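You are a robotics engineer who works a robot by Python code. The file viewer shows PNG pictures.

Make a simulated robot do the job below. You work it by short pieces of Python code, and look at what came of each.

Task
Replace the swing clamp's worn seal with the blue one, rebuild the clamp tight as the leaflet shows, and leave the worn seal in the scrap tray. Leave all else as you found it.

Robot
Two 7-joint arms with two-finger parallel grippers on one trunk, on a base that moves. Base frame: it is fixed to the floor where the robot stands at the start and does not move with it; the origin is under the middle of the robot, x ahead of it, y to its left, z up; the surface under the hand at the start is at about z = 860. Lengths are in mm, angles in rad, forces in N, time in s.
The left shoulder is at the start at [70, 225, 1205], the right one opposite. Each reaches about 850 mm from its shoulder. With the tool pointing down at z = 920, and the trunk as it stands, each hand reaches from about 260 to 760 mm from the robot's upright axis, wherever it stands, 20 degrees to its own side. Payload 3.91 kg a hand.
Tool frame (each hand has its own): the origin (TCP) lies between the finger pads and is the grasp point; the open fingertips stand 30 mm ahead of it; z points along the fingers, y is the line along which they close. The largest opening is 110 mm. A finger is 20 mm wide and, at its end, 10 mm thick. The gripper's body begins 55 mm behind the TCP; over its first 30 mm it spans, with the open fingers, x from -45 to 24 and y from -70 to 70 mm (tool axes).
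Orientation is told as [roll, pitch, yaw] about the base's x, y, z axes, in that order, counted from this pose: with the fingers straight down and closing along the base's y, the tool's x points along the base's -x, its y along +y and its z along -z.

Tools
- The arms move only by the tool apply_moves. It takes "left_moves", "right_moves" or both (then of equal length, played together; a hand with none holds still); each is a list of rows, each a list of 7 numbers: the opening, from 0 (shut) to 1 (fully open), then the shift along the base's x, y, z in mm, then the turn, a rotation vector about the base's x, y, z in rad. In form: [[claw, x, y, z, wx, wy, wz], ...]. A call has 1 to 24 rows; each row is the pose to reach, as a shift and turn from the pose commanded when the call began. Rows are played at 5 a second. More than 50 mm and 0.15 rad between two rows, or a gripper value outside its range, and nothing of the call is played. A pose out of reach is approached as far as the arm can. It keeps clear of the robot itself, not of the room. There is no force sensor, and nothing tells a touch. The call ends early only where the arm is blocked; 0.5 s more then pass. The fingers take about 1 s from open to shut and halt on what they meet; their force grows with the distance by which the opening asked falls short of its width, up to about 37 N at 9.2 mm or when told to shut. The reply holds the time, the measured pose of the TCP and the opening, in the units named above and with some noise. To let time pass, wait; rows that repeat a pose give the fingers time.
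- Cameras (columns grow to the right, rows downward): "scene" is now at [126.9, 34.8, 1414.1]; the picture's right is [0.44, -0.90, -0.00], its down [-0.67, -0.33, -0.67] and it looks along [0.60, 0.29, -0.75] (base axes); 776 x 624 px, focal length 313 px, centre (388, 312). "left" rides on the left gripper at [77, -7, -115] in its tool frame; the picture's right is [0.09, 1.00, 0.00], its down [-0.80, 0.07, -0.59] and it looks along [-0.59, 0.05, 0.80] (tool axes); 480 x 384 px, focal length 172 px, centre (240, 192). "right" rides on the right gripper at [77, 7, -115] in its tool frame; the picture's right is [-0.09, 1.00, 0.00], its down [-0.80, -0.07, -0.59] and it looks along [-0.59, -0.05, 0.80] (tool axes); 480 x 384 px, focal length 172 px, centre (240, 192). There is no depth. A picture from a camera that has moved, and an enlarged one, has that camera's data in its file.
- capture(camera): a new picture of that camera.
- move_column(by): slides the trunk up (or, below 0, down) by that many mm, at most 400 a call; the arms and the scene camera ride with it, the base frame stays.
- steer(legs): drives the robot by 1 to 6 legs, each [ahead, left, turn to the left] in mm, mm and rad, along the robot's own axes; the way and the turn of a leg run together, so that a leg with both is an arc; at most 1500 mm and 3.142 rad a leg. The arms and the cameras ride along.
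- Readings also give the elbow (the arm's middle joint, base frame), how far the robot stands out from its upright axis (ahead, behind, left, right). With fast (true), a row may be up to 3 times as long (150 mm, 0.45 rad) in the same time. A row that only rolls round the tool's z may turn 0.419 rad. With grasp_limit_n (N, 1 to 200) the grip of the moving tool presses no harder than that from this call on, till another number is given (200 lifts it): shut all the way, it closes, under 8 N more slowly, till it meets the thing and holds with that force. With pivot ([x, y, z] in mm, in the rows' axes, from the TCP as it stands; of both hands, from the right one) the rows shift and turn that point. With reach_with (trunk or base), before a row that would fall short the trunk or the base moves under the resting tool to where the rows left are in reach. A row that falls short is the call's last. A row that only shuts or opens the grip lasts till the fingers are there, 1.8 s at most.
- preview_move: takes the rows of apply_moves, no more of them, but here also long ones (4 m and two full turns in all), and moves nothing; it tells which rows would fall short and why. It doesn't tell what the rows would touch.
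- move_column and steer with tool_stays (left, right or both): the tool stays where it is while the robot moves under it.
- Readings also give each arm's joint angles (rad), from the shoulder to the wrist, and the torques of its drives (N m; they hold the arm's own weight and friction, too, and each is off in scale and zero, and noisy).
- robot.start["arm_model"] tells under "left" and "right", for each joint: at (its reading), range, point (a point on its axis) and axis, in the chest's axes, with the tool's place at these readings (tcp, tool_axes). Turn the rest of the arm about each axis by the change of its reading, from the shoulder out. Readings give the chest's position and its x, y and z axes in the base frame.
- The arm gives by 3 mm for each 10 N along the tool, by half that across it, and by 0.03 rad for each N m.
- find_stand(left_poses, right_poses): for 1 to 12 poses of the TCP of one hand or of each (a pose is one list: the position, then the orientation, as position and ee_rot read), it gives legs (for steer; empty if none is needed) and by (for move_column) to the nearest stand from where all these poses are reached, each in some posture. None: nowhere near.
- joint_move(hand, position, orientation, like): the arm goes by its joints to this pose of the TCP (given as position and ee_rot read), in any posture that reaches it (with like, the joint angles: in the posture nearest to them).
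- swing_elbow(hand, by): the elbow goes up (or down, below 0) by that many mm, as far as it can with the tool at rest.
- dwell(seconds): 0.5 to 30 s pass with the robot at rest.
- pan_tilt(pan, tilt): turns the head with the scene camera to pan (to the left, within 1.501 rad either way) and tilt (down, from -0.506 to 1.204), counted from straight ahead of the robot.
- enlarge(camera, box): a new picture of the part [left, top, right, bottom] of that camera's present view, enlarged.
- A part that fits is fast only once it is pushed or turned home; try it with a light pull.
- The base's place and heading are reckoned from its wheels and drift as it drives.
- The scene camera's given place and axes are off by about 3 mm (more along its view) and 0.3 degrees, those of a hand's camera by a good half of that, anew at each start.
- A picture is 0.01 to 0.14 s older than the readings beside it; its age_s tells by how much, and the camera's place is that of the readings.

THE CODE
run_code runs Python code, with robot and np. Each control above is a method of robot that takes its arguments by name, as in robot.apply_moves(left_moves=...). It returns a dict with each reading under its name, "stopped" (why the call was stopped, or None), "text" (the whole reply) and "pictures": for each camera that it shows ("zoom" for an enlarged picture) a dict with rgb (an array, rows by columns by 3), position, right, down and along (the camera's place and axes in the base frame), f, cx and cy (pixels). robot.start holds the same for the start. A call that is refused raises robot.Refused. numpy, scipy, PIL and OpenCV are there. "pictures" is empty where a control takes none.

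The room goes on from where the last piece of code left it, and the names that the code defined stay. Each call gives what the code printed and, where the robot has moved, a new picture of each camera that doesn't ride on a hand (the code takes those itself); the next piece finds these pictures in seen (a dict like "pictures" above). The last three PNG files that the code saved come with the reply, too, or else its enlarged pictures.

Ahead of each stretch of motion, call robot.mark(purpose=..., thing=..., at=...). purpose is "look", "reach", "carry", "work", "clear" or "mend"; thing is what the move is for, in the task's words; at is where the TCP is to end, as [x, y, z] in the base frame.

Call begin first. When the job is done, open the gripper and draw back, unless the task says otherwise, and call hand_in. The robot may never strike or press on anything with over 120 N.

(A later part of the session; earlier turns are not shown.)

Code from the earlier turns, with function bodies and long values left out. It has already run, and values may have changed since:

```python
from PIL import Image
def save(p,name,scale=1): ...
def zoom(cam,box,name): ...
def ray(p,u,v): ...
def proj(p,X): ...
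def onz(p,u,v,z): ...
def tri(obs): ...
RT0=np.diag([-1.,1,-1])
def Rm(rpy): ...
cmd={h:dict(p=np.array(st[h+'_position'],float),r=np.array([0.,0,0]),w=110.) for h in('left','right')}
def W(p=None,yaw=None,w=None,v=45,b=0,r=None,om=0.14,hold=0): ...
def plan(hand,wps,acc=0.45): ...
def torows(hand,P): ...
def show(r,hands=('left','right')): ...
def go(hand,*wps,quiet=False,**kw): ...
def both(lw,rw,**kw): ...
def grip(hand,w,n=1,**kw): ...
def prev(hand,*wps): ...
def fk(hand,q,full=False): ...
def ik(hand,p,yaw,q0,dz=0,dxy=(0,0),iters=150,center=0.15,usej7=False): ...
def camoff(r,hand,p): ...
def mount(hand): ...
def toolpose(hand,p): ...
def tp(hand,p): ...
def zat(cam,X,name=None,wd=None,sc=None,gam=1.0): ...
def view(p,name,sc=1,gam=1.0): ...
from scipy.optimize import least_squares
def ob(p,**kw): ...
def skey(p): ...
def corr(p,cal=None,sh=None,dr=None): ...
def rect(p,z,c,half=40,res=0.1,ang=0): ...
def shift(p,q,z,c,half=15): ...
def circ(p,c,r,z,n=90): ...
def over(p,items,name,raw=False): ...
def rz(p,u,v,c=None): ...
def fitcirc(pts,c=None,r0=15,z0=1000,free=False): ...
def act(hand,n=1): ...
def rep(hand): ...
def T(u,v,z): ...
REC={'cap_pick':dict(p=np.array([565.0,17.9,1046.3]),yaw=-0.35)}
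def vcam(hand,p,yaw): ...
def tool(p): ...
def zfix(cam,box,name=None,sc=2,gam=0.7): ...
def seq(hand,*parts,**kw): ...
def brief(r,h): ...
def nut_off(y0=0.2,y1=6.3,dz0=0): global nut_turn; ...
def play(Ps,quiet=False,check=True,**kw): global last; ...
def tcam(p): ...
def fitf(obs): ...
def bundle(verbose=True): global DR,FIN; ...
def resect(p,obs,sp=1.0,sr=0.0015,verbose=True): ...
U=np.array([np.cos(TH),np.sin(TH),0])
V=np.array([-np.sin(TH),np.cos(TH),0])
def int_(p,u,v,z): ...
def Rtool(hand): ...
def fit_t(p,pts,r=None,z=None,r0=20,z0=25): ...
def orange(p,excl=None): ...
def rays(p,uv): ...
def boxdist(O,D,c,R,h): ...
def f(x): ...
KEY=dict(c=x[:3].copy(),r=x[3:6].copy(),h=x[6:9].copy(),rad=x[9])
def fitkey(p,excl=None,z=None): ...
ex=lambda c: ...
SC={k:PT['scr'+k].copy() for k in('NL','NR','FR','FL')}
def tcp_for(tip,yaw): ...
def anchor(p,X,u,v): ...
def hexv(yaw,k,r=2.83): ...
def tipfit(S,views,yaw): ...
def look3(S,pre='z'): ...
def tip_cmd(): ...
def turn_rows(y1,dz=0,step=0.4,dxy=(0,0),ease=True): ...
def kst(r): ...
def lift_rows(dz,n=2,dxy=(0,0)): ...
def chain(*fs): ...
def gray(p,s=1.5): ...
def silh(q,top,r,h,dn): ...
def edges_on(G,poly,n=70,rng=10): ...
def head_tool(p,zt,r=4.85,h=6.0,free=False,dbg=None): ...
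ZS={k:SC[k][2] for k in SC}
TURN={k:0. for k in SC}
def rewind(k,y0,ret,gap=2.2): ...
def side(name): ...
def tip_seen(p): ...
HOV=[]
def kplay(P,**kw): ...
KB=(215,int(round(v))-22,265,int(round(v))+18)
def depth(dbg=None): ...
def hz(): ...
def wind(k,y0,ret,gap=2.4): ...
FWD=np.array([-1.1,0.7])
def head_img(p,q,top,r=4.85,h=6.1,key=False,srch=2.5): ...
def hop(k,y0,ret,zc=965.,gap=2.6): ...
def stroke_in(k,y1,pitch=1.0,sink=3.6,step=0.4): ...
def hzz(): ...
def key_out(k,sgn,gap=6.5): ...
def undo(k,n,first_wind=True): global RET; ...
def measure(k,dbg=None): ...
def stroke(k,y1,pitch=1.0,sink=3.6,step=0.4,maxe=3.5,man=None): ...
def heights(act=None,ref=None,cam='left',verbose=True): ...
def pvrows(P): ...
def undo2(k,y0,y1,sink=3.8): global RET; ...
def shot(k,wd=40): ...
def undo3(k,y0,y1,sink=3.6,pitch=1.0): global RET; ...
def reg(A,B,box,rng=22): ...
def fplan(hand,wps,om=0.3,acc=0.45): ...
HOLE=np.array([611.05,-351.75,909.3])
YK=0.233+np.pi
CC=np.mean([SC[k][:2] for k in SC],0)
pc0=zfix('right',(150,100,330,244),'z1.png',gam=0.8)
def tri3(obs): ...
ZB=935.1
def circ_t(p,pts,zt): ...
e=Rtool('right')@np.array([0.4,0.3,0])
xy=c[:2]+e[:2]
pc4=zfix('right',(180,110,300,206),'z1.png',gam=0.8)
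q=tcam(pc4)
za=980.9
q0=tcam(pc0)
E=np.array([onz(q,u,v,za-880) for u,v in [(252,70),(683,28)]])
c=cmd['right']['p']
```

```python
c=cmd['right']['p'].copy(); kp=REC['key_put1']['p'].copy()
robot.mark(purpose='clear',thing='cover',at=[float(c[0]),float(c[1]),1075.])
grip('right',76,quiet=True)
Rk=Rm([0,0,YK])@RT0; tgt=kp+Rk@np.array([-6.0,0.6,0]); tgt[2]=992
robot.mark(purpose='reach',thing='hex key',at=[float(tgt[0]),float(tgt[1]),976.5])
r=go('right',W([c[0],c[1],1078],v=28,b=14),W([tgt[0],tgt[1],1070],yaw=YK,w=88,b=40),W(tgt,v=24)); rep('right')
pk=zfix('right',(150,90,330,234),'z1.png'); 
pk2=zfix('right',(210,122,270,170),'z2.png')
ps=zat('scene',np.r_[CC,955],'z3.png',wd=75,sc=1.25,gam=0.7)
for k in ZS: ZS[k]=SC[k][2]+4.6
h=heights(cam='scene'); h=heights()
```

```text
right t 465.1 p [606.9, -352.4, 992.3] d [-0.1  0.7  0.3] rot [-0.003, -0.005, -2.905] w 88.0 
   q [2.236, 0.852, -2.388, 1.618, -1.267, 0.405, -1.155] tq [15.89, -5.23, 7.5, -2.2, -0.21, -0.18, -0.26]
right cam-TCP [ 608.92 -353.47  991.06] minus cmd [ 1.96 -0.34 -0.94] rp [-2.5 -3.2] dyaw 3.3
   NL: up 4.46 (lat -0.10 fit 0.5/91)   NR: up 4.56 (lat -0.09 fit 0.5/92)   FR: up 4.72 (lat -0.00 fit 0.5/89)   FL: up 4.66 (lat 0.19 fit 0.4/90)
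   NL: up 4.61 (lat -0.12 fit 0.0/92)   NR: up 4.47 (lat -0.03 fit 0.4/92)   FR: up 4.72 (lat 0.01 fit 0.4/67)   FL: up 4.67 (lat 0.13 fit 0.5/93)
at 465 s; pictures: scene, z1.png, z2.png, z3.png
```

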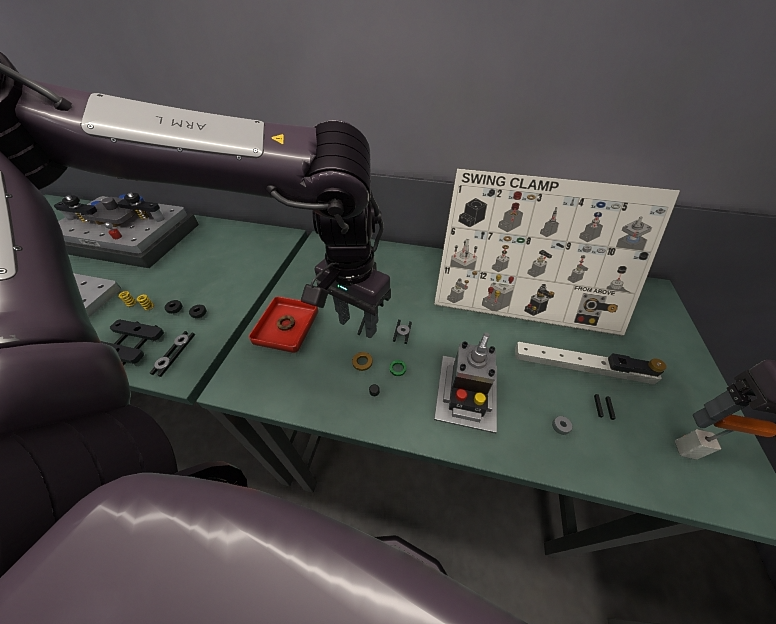

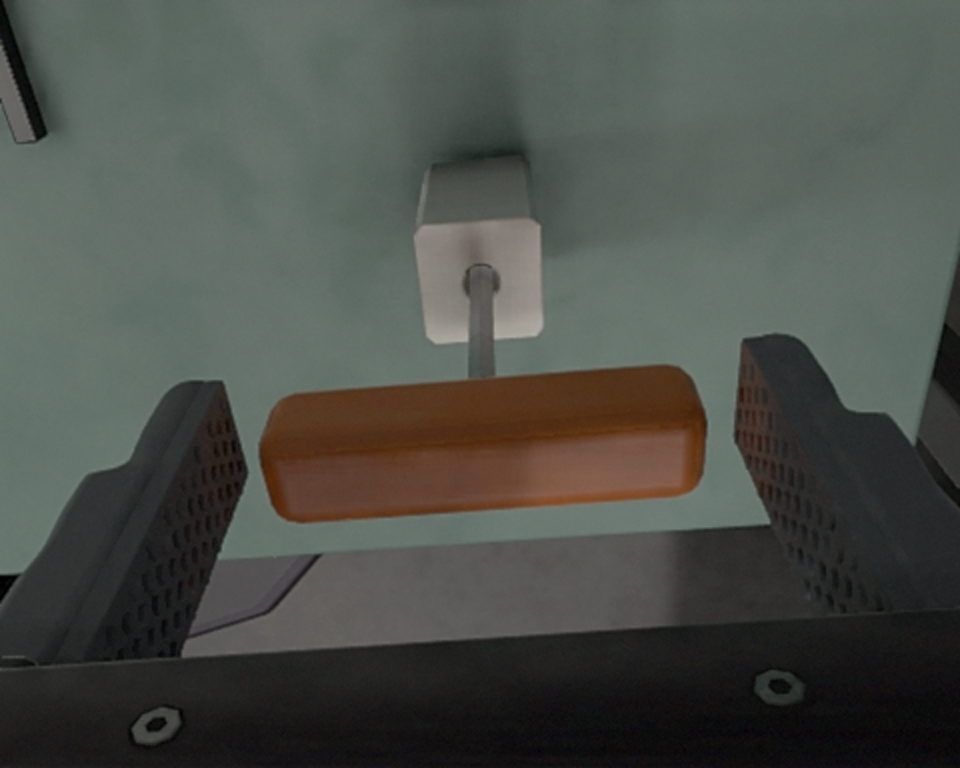

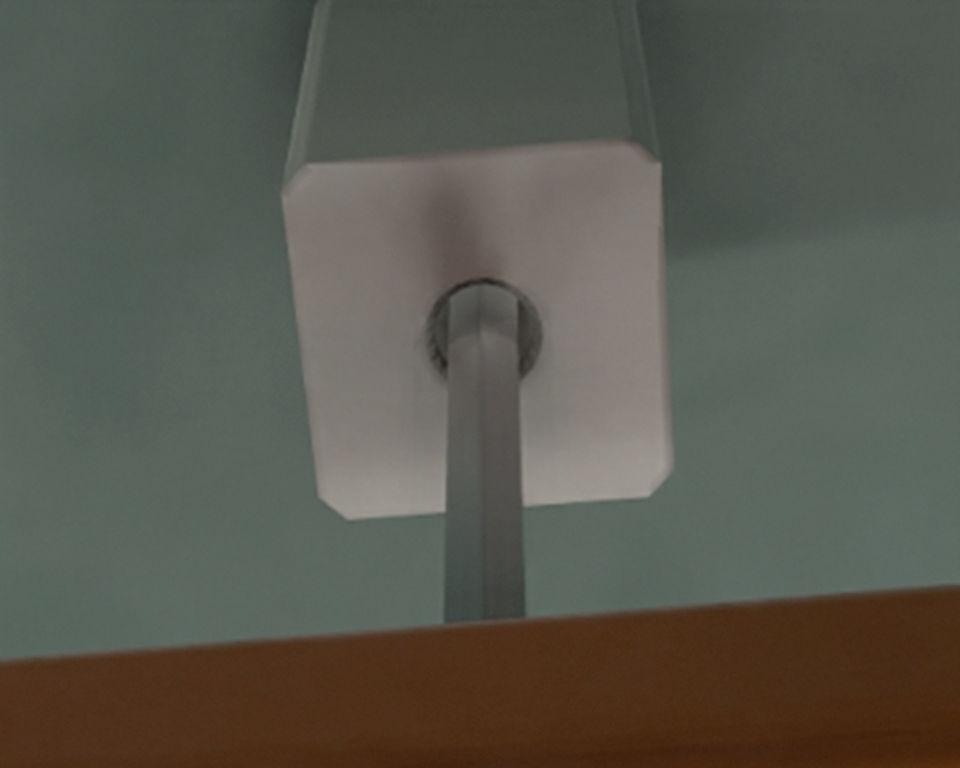

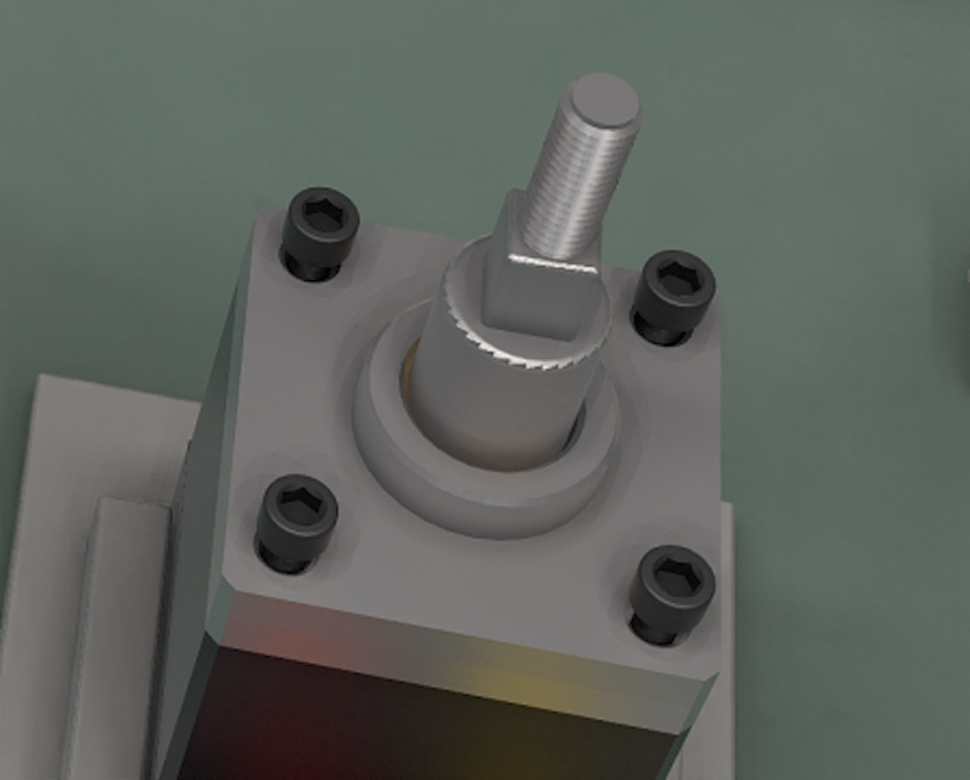

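```python
def fitkey2(p,z,excl=None):
    O,D=rays(tcam(p),orange(p,excl)); h=KEY['h']; rad=KEY['rad']
    def f(x): return np.r_[(boxdist(O,D,x[:3],Rm(x[3:6]),h-rad)-rad)/0.3,(x[2]-z)/0.3,x[3]/0.03,x[4]/0.05]
    s=least_squares(f,[0,0,z,0,0,0],loss='soft_l1',x_scale=[1,1,1,.01,.01,.01]); return s.x,np.abs(s.fun).mean()*0.3
np.set_printoptions(precision=3,suppress=True)
za=991.7
print(fitkey2(pk,za-974.3)); print(fitkey(pk,None,z=za-974.3))
print('hole',circ_t(pk2,[(427,335),(543,333),(485,278),(443,296),(526,294),(446,380),(522,380)],za-909.3))
q=tcam(pk2); print('block',np.mean([onz(q,u,v,za-909.3) for u,v in [(295,178),(647,151),(662,483),(334,508)]],0))
print('shaft y',[(onz(q,448,335,za-909.3)+onz(q,519,333,za-909.3))/2])
ps=zat('scene',HOLE+[0,0,35],'z1.png',wd=110,sc=1.25)
```

```text
(array([-0.534, -0.262, 17.53 , -0.006, -0.007, -0.001]), np.float64(0.0499055169418564))
(array([-0.565, -0.237, 17.577, -0.001, -0.001,  0.001]), np.float64(0.053453180470248905))
hole (array([2.84, 0.08, 4.36]), np.float64(0.07))
block [ 2.873  0.051 82.4  ]
shaft y [array([ 3.041, -0.011, 82.4  ])]
at 465 s; pictures: z1.png
```

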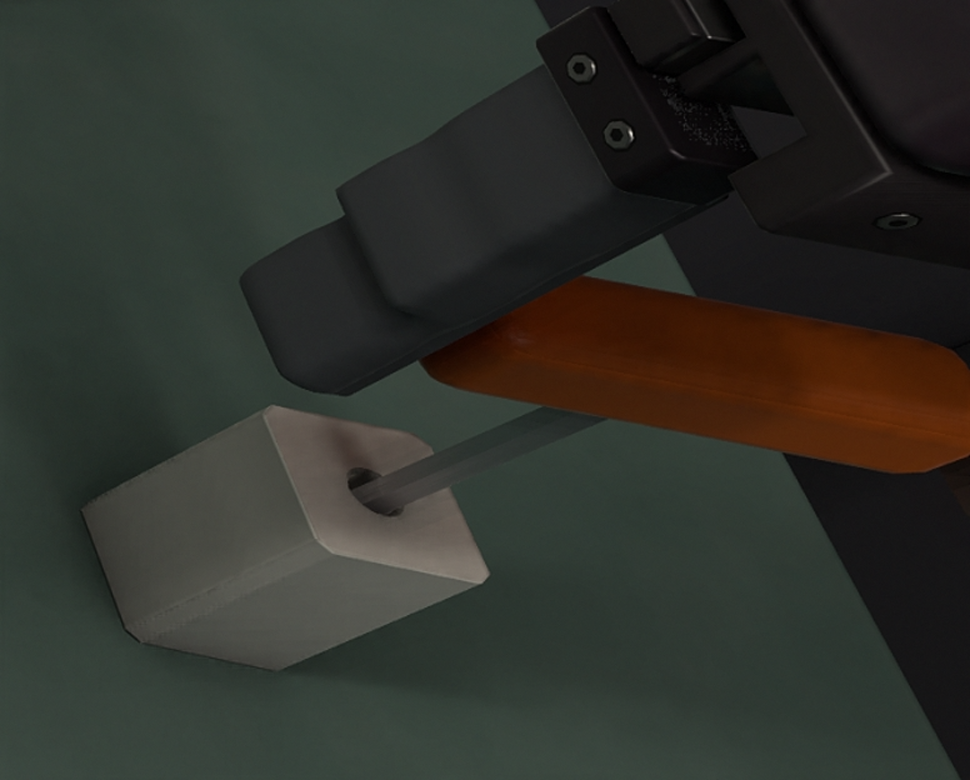

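```python
c=cmd['right']['p'].copy(); Rk=Rtool('right')
g=c+Rk@np.array([-0.6,-0.25,0]); g[2]=976.6
r=seq('right',[W(g,r=[0,0.031,YK],w=80,v=10)],('g',0),('g',0)); REC['key_pick2']=dict(p=g.copy())
pk=zfix('right',(150,90,330,234),'z1.png'); print(fitkey(pk,ex,z=2.2))
up=c+Rk@np.array([2.85,0.06,0]); REC['key_upright']=up.copy()
k='NL'
robot.mark(purpose='carry',thing='hex key',at=[535.5,35.,1077.])
r=go('right',W([up[0],up[1],992],r=[0,0,YK],v=12,b=4),W([up[0],up[1],1034],v=22))
KT=np.array([0,0,111.0]); p=zfix('right',KB,'z2.png',gam=0.6); print(tip_seen(p))
pk=zfix('right',(150,90,330,234),'z3.png'); print(fitkey(pk,ex,z=2.2))
```

```text
right t 467.1 p [606.5, -351.2, 975.4] d [ 0.2  1.8 -1.2] rot [0.003, 0.027, -2.904] w 71.3 
   q [2.204, 0.894, -2.361, 1.649, -1.241, 0.342, -1.143] tq [14.96, -5.71, 7.97, -1.8, -0.09, -0.12, -0.27]
(array([-0.446,  1.42 ,  2.506, -0.   , -0.001,  0.002]), np.float64(0.05341886339047316))
right t 468.6 p [609.7, -352.3, 1033.7] d [-0.   0.2 -0.3] rot [-0.002, 0.0, -2.905] w 71.3 
   q [2.292, 0.846, -2.33, 1.588, -1.381, 0.447, -1.201] tq [15.08, -6.28, 7.48, -2.69, -0.04, -0.24, -0.19]
(array([0.462, 0.317]), np.float32(12.210209))
(array([-0.361,  0.447,  2.289, -0.001, -0.001,  0.004]), np.float64(0.047778393983297675))
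at 469 s; pictures: scene, z1.png, z2.png, z3.png
```

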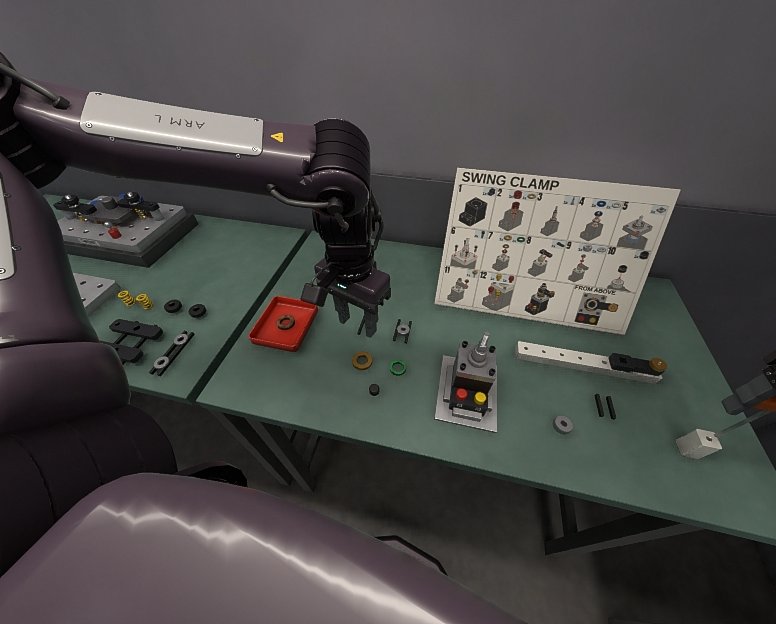

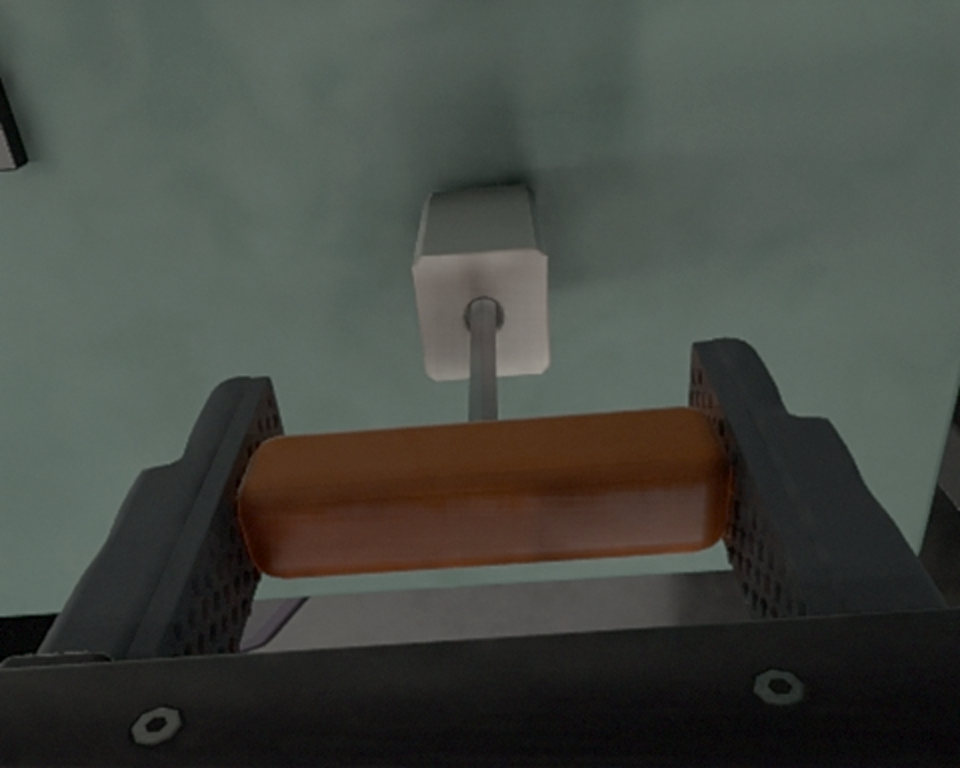

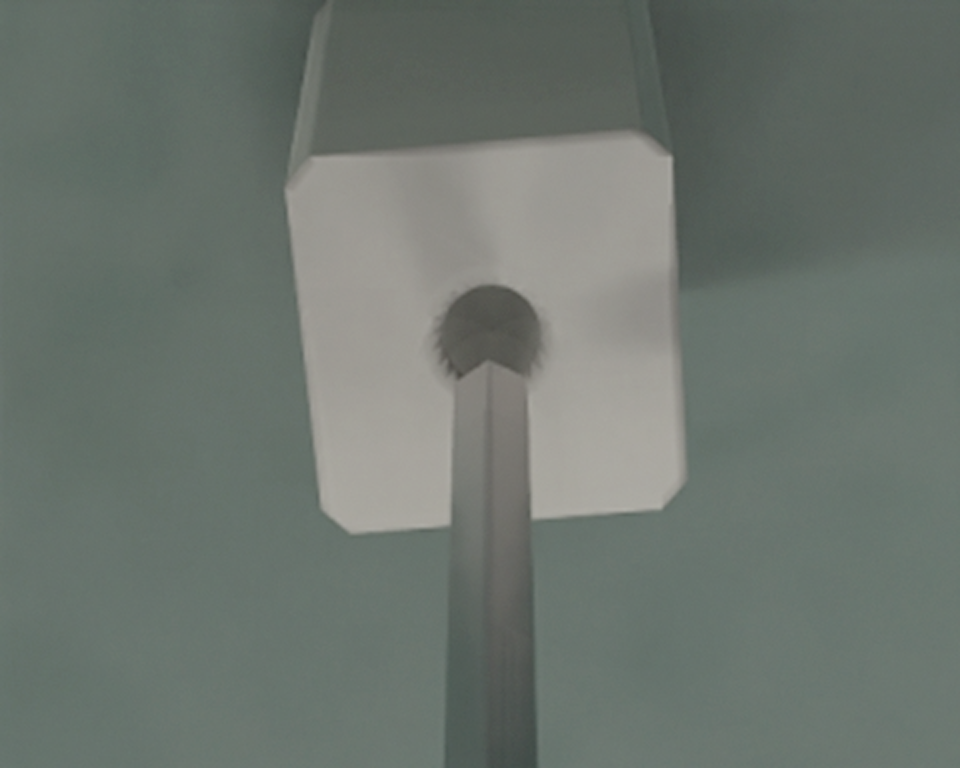

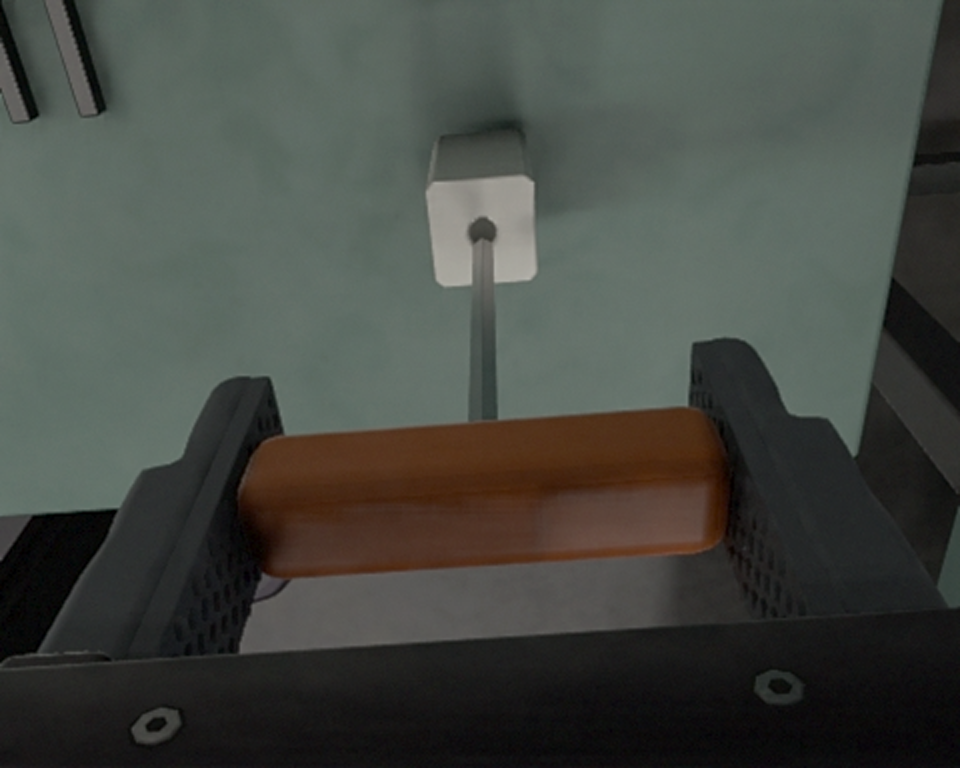

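```python
KT=np.array([0.45,0.3,111.1]); KREF=KT[:2]+[-0.1,0]; HX=-0.4
def hzz():
    p=zfix('right',(150,90,330,234)); x,e=fitkey(p,ex,z=KT[2]-108.8)
    return round(x[2]+(x[0]-HX)*(x[2]+115)/(77-HX),2)
print(hzz())
a=zfix('scene',(436,222,526,294),'z1.png',sc=1.25,gam=0.9)
b=zfix('scene',(510,225,660,345),'z2.png',sc=1.25,gam=0.9)
ps=zat('scene',np.r_[CC,955],'z3.png',wd=60,sc=1.25,gam=0.55)
```

```text
2.35
at 469 s; pictures: z1.png, z2.png, z3.png
```

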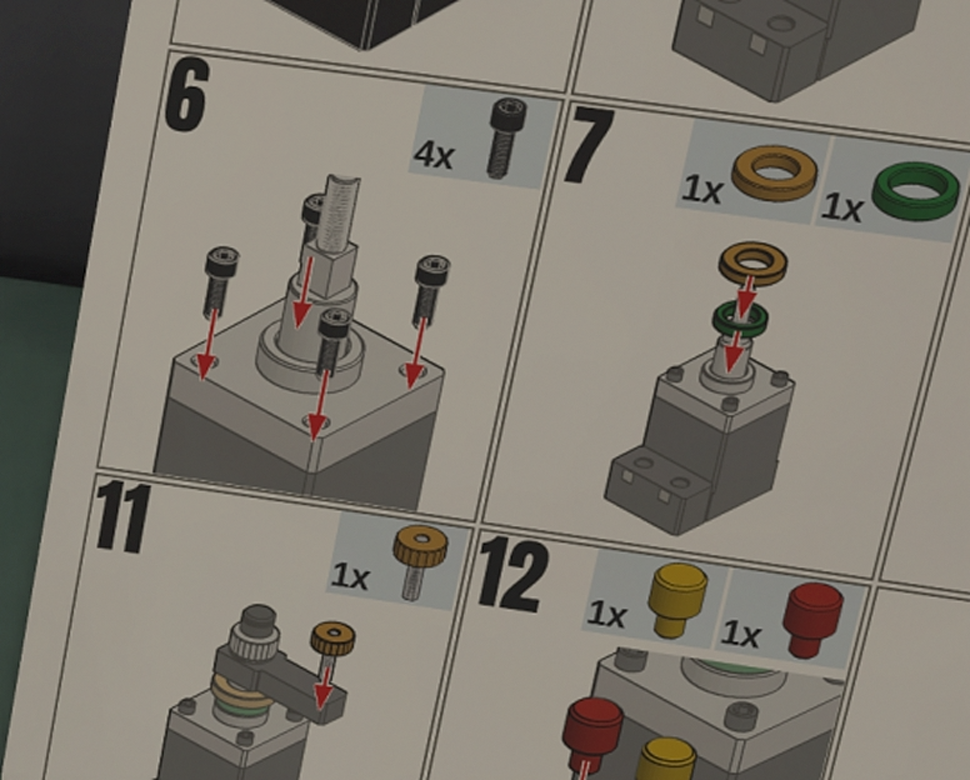

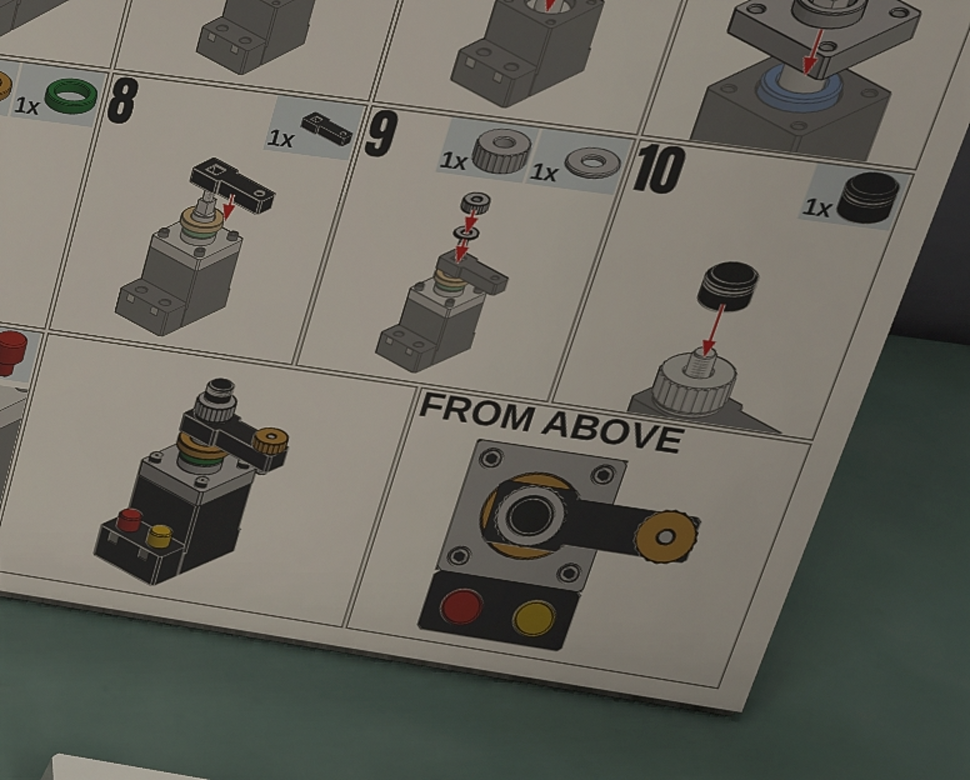

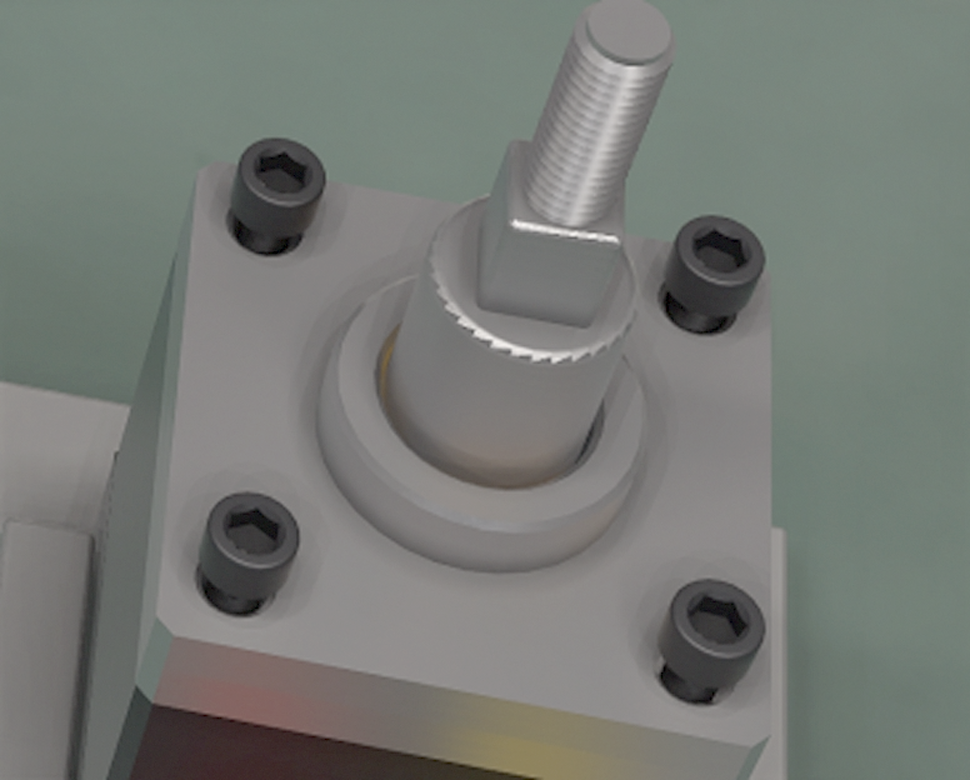

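```python
def TC(u,v,z): return np.r_[CC+u*U[:2]+v*V[:2],z]
pl=zat('left',np.r_[CC,950],'z2.png',wd=130,sc=2,gam=0.6)
resect(ps,[(TC(-32,30,949.3),174,636),(TC(-32,-30,949.3),749,744),(TC(-32,30,935.1),153,703),(TC(-30,32,949.3),157,617),(TC(32,30,949.3),212,163)])
qs=corr(ps); out={}
for k,(u,v) in dict(NL=(253,531),NR=(718,620),FR=(720,252),FL=(283,173)).items():
    o,d=ray(qs,u,v); s=least_squares(lambda z:np.cross(np.r_[SC[k][:2],z[0]]-o,d),[960.]); print(k,s.x,np.linalg.norm(s.fun)); out[k]=s.x[0]
tiles=[]
for k in ('FL','FR','NL','NR'):
    im=rect(qs,out[k],SC[k],half=6,res=0.03); tiles.append(np.clip(im.astype(float)*2,0,255).astype(np.uint8))
Image.fromarray(np.vstack([np.hstack(tiles[:2]),np.hstack(tiles[2:])])).save('z1.png')
```

```text
resect scene [-1.056  0.388  1.442] [ 1.319 -0.287 -3.191] res px 3.2
NL [959.496] 0.0038697103033740682
NR [959.363] 0.31562581953905944
FR [959.56] 0.3254008261469134
FL [959.934] 0.21047613838190776
at 469 s; pictures: z2.png, z1.png
```

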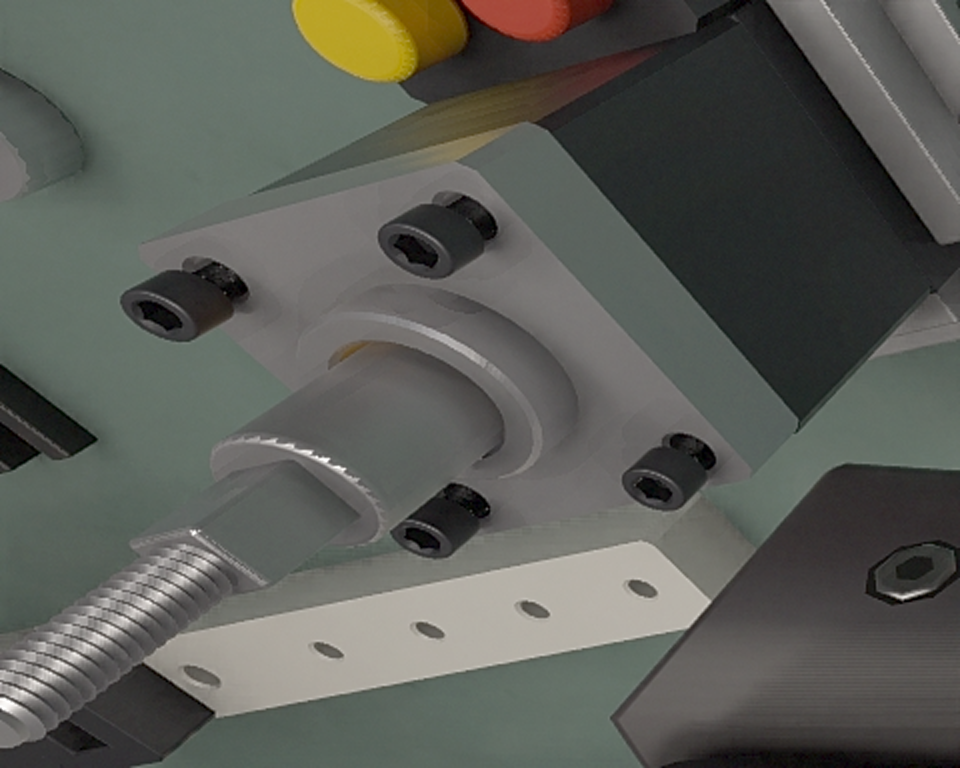

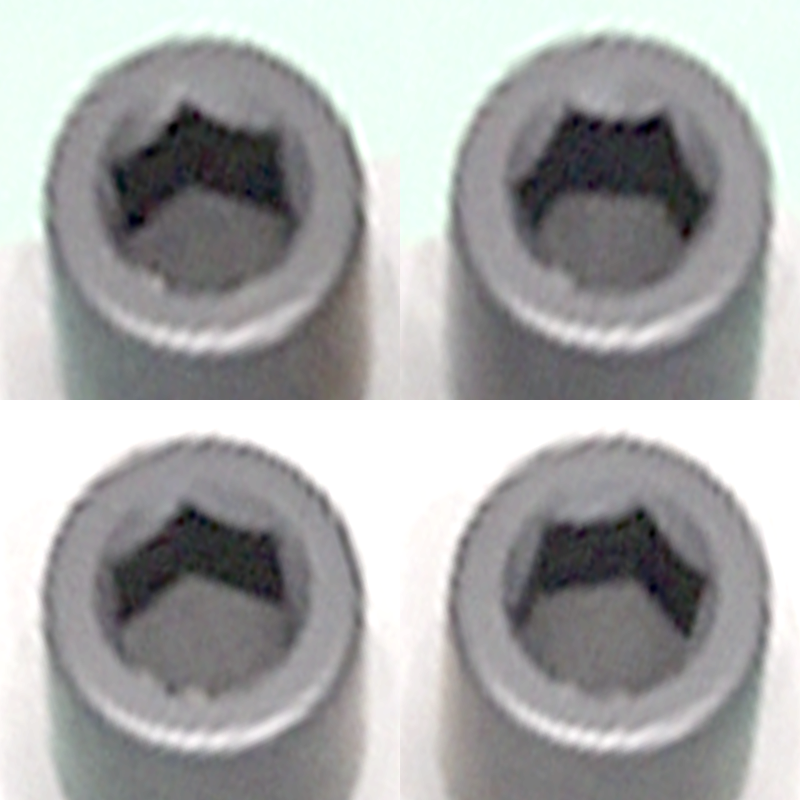

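```python
PH=dict(FL=0.74,NL=0.71,FR=0.97,NR=0.175)
for k in ZS: ZS[k]=SC[k][2]+4.6; TURN[k]=0.
def shot(k,wd=40): return zat('left',np.r_[SC[k][:2],955.],wd=wd,sc=1,gam=0.6)
REF0={k:shot(k) for k in SC}
k='NL'; y0=PH[k]+5*np.pi/3+0.03
goal=tcp_for(np.r_[SC[k][:2]-FWD,ZS[k]+5.5],y0); c=cmd['right']['p']
robot.mark(purpose='work',thing='cover screw, with the hex key',at=[float(v) for v in tcp_for(np.r_[SC[k][:2],952.],0.75)])
P=fplan('right',[W(c+[-8,40,52],yaw=YK+0.3,b=35),W([528,-30,1088],yaw=y0-0.1,b=25),W(goal+[0,0,6],yaw=y0,v=25,b=5),W(goal,v=10)])
print(len(P),np.abs(np.diff(P,axis=0)).max(0))
r=play({'right':P},fast=True,quiet=True); kst(r)
e,gap,n,res,p=measure(k,dbg='z2.png'); view(p,'z1.png'); print(e,gap,n,res,tip_seen(p),hzz())
pl=zat('left',np.r_[SC[k][:2],960],'z3.png',wd=50,sc=2,gam=0.6)
for y in (6.45,0.17): print(y,pvrows(turn_rows(y))[:200])
```

```text
13 [10.041 38.502 23.53   0.     0.     0.3    0.   ]
t 472.4 yaw 5.98 d [-0.4  1.9 -0.6] rp [0.0, -0.001] dyaw -0.004 w 71.3 tq [14.39, 4.39, 5.35, -5.07, -0.22, -0.07, -0.21] j7 -2.733
[-0.675  0.406  0.   ] 4.831879127890403 50 0.5684505674202569 (array([-0.006,  0.069]), np.float32(34.811428)) 2.66
6.45 every row is in reach
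0.17 every row is in reach
at 472 s; pictures: scene, z2.png, z1.png, z3.png
```

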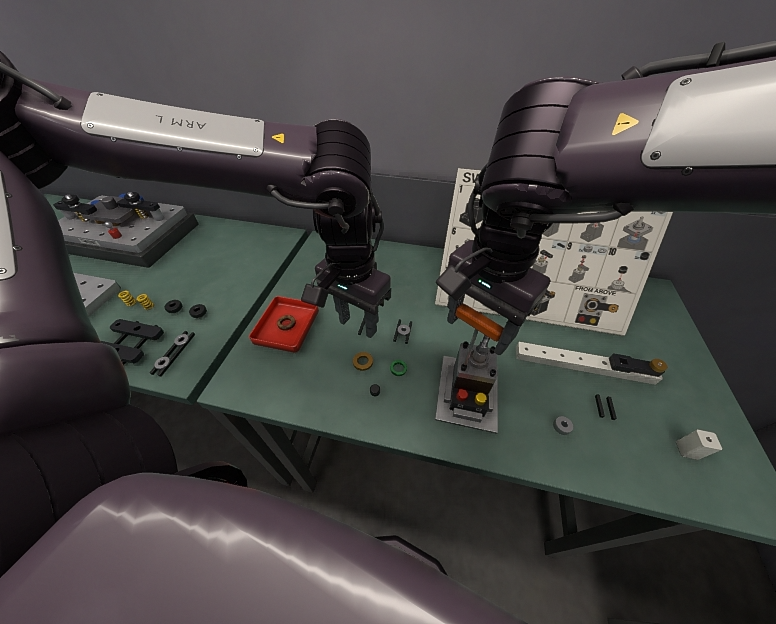

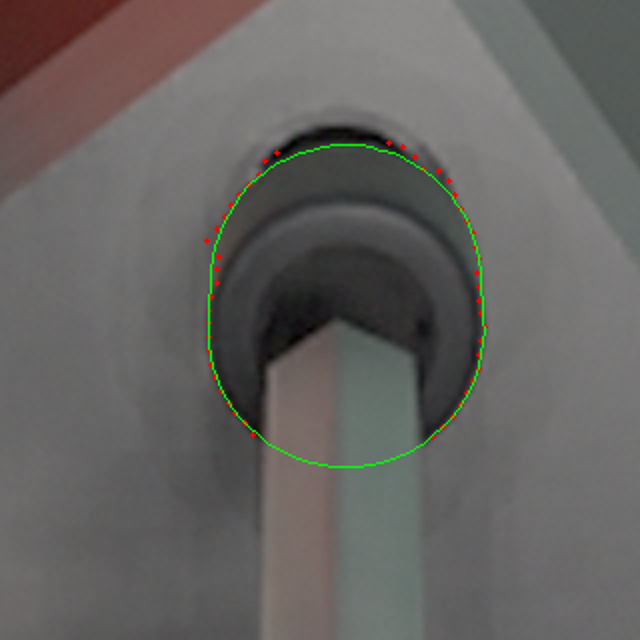

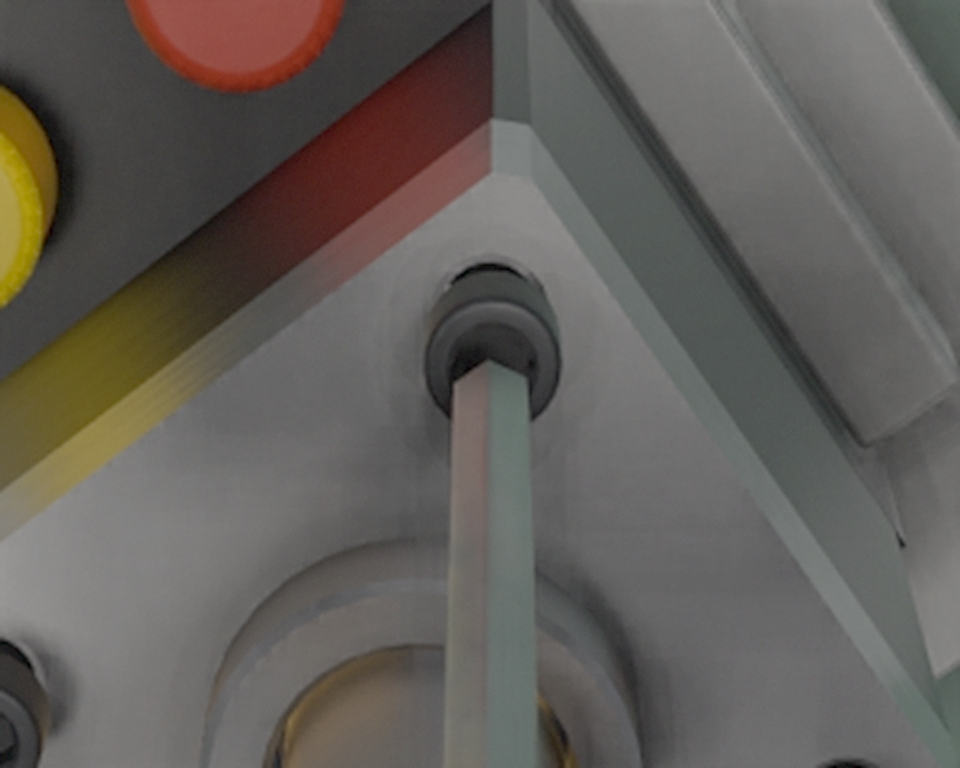

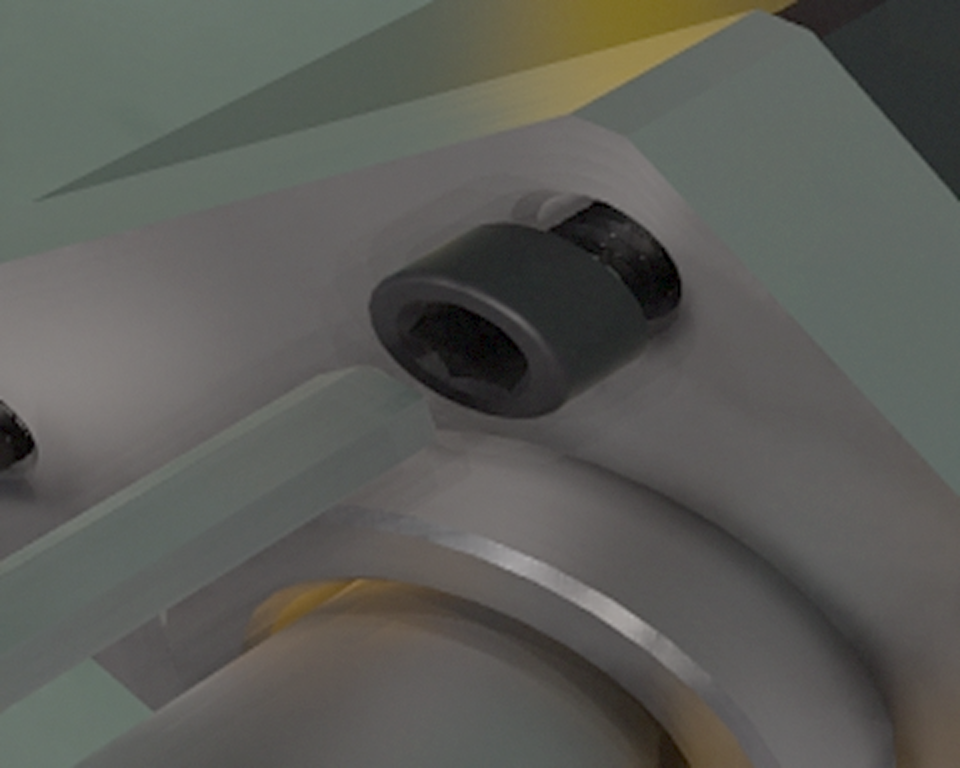

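```python
for k_ in ZS: ZS[k_]=SC[k_][2]+4.9
END=np.array([-1.1,-0.2]); START=np.array([-1.0,0.8])
def stroke(k,y1,pitch=1.0,sink=3.6,step=0.4,maxe=3.5,man=None):
    if man is None:
        e,gap,n,res,p=measure(k)
        if n<25 or res>1.2 or np.linalg.norm(e)>maxe: view(p,'z1.png'); print(e,gap,n,res); raise RuntimeError('check fit')
    else: e,gap=np.r_[man[:2],0],man[2]; n=res=0
    t0=tip_cmd(); off=(SC[k]-e-t0)[:2]
    print(k,'hover: correction',e[:2].round(1),'gap',round(gap,1),'fit',n,round(res,2),'actual-cmd',off.round(1))
    y0=cmd['right']['r'][2]; rise=pitch*(y1-y0)/2/np.pi
    P=chain(lambda:lift_rows(-max(gap-1.2,0),1,e[:2]),lambda:lift_rows(-0.6,1),lambda:lift_rows(ZS[k]-sink-tip_cmd()[2],2))
    c0=dict(cmd['right']); s=P[-1]; cmd['right']=dict(p=s[:3].copy(),r=s[3:6].copy(),w=0.)
    Q=turn_rows(y1,dz=rise,step=step); sh=SC[k][:2]-END-tip_cmd()[:2]; Q[:,:2]+=np.outer(np.clip((np.abs(Q[:,5]-y0)-0.3)/3,0,1),sh); cmd['right']=c0
    r=kplay(np.vstack([P,Q])); dy=kst(r)
    d,dyy,p=depth(); print('   depth',round(d,1),'side',round(dyy,2))
    return off,rise,d,dy
off,rise,d,dy=stroke('NL',0.75,sink=4.0); ZS['NL']+=rise; TURN['NL']+=5.2
h=heights('NL')
a=shot('NL'); Image.fromarray(np.hstack([REF0['NL']['rgb'],a['rgb']])).save('z1.png')
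```

```text
NL hover: correction [-0.8  0.4] gap 4.5 fit 51 0.53 actual-cmd [-0.3  0.3]
t 476.6 yaw 0.75 d [-1.3  2.  -0.5] rp [-0.002, 0.003] dyaw 0.001 w 71.3 tq [14.54, 2.42, 6.6, -3.82, 0.14, -0.33, -0.25] j7 2.381
   depth 2.5 side 0.08
   NL: up 4.07 (lat -0.03 fit 0.5/69)   NR: up 4.64 (lat 0.15 fit 0.5/92)   FR: up 5.03 (lat -0.13 fit 0.4/68)   FL: up 5.05 (lat -0.14 fit 0.5/93)
at 477 s; pictures: scene, z1.png
```

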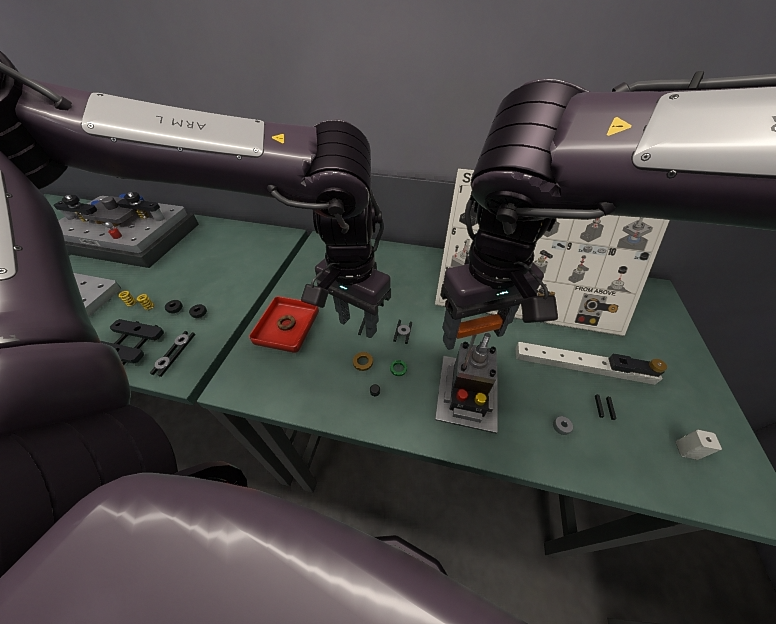

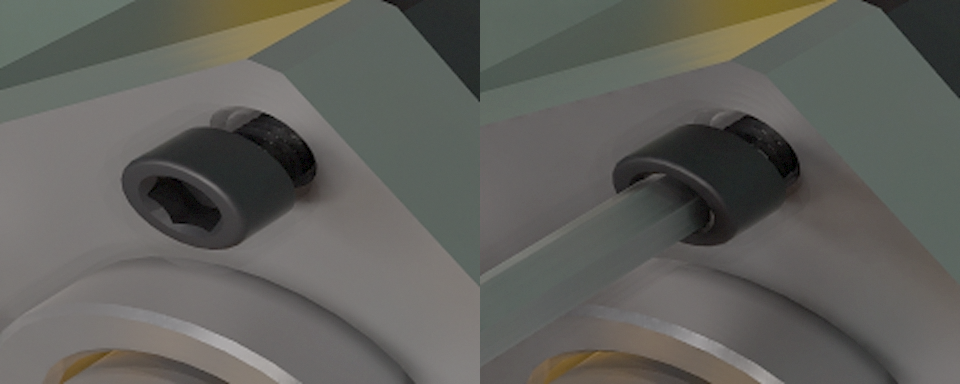

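```python
HIST={k:[] for k in SC}
def tq7(r): return r['right_joint torques'][6]
def do_cw(k,y0,y1,sink=3.7,first=False,hts=True):
    global START
    if not first: key_out(k,-1); wind(k,y0,START,gap=5.5)
    y0=cmd['right']['r'][2]
    off,rise,d,dy=stroke(k,y1,sink=sink); START=0.5*START+0.5*off; TURN[k]+=y0-y1-0.04
    z0=ZS[k]; ZS[k]+=rise; HIST[k].append(shot(k))
    if hts:
        h=heights(k); return z0-h[k],d,dy
    return -rise,d,dy
for i in range(3):
    dn,d,dy=do_cw('NL',6.02,0.75)
    if dn<0.5 or d<1.3 or abs(dy)>0.02: print('look'); break
print(ZS,hzz())
pl=zat('left',np.r_[SC['NL'][:2],955],'z1.png',wd=40,sc=2,gam=0.6)
```

```text
NL hover: correction [-0.5  1.3] gap 5.0 fit 56 1.08 actual-cmd [-0.5 -0.5]
t 485.4 yaw 0.75 d [-0.1  1.   1.9] rp [0.002, 0.005] dyaw 0.004 w 71.3 tq [12.56, 1.57, 5.33, -3.03, -0.01, -0.43, -0.2] j7 2.361
   depth 0.2 side 0.11
   NL: up 3.27 (lat -0.03 fit 0.5/69)   NR: up 4.64 (lat 0.14 fit 0.5/92)   FR: up 5.03 (lat -0.13 fit 0.4/68)   FL: up 5.04 (lat -0.12 fit 0.5/93)
look
{'NL': np.float64(958.4141161848229), 'NR': np.float64(960.1866263755257), 'FR': np.float64(960.0580553083646), 'FL': np.float64(960.0974391336985)} 2.73
at 485 s; pictures: scene, z1.png
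```

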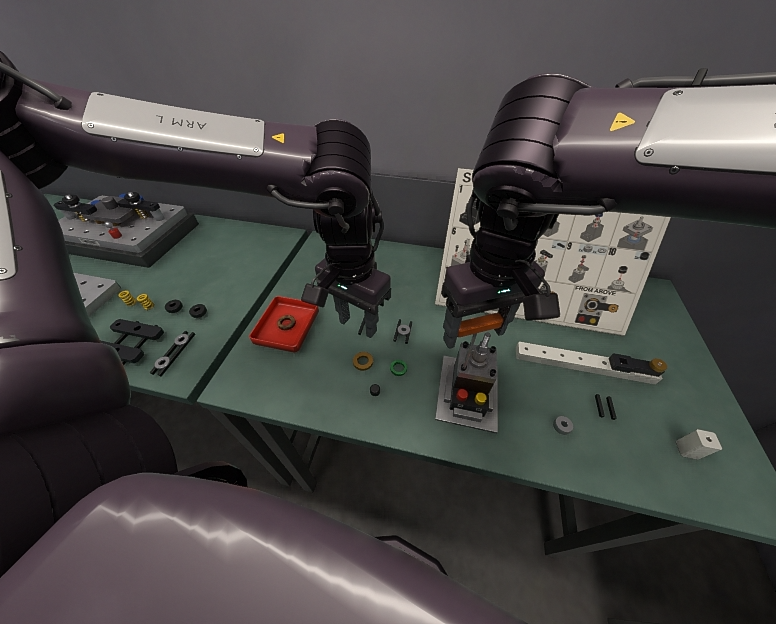

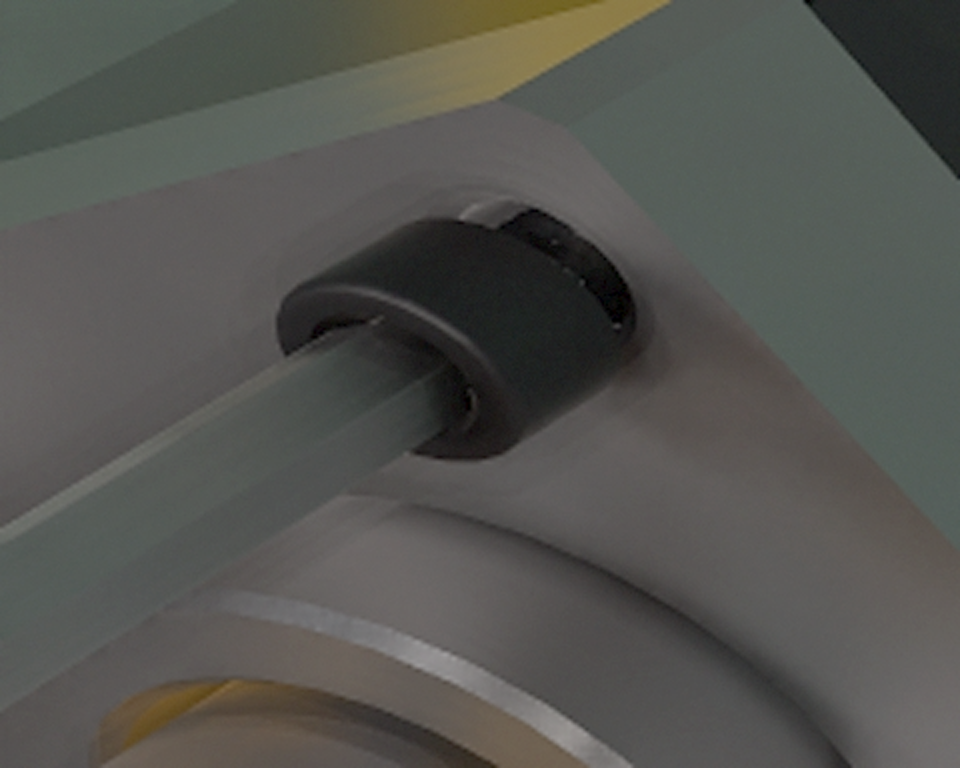

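```python
d,s,p=depth('z1.png'); print(d,s)
view(HOV[-1],'z2.png')
rep('right')
print(head_tool(HOV[-1],KT[2]+5,dbg='z3.png'))
```

```text
0.21857689497437205 0.11258933085379086
right cam-TCP [ 536.94   36.18 1066.95] minus cmd [-0.25  0.91  1.13] rp [0.1 4.6] dyaw 0.1
(array([1.134, 1.385, 4.85 , 6.   ]), 56, np.float64(1.117341348299135))
at 485 s; pictures: z1.png, z2.png, z3.png
```

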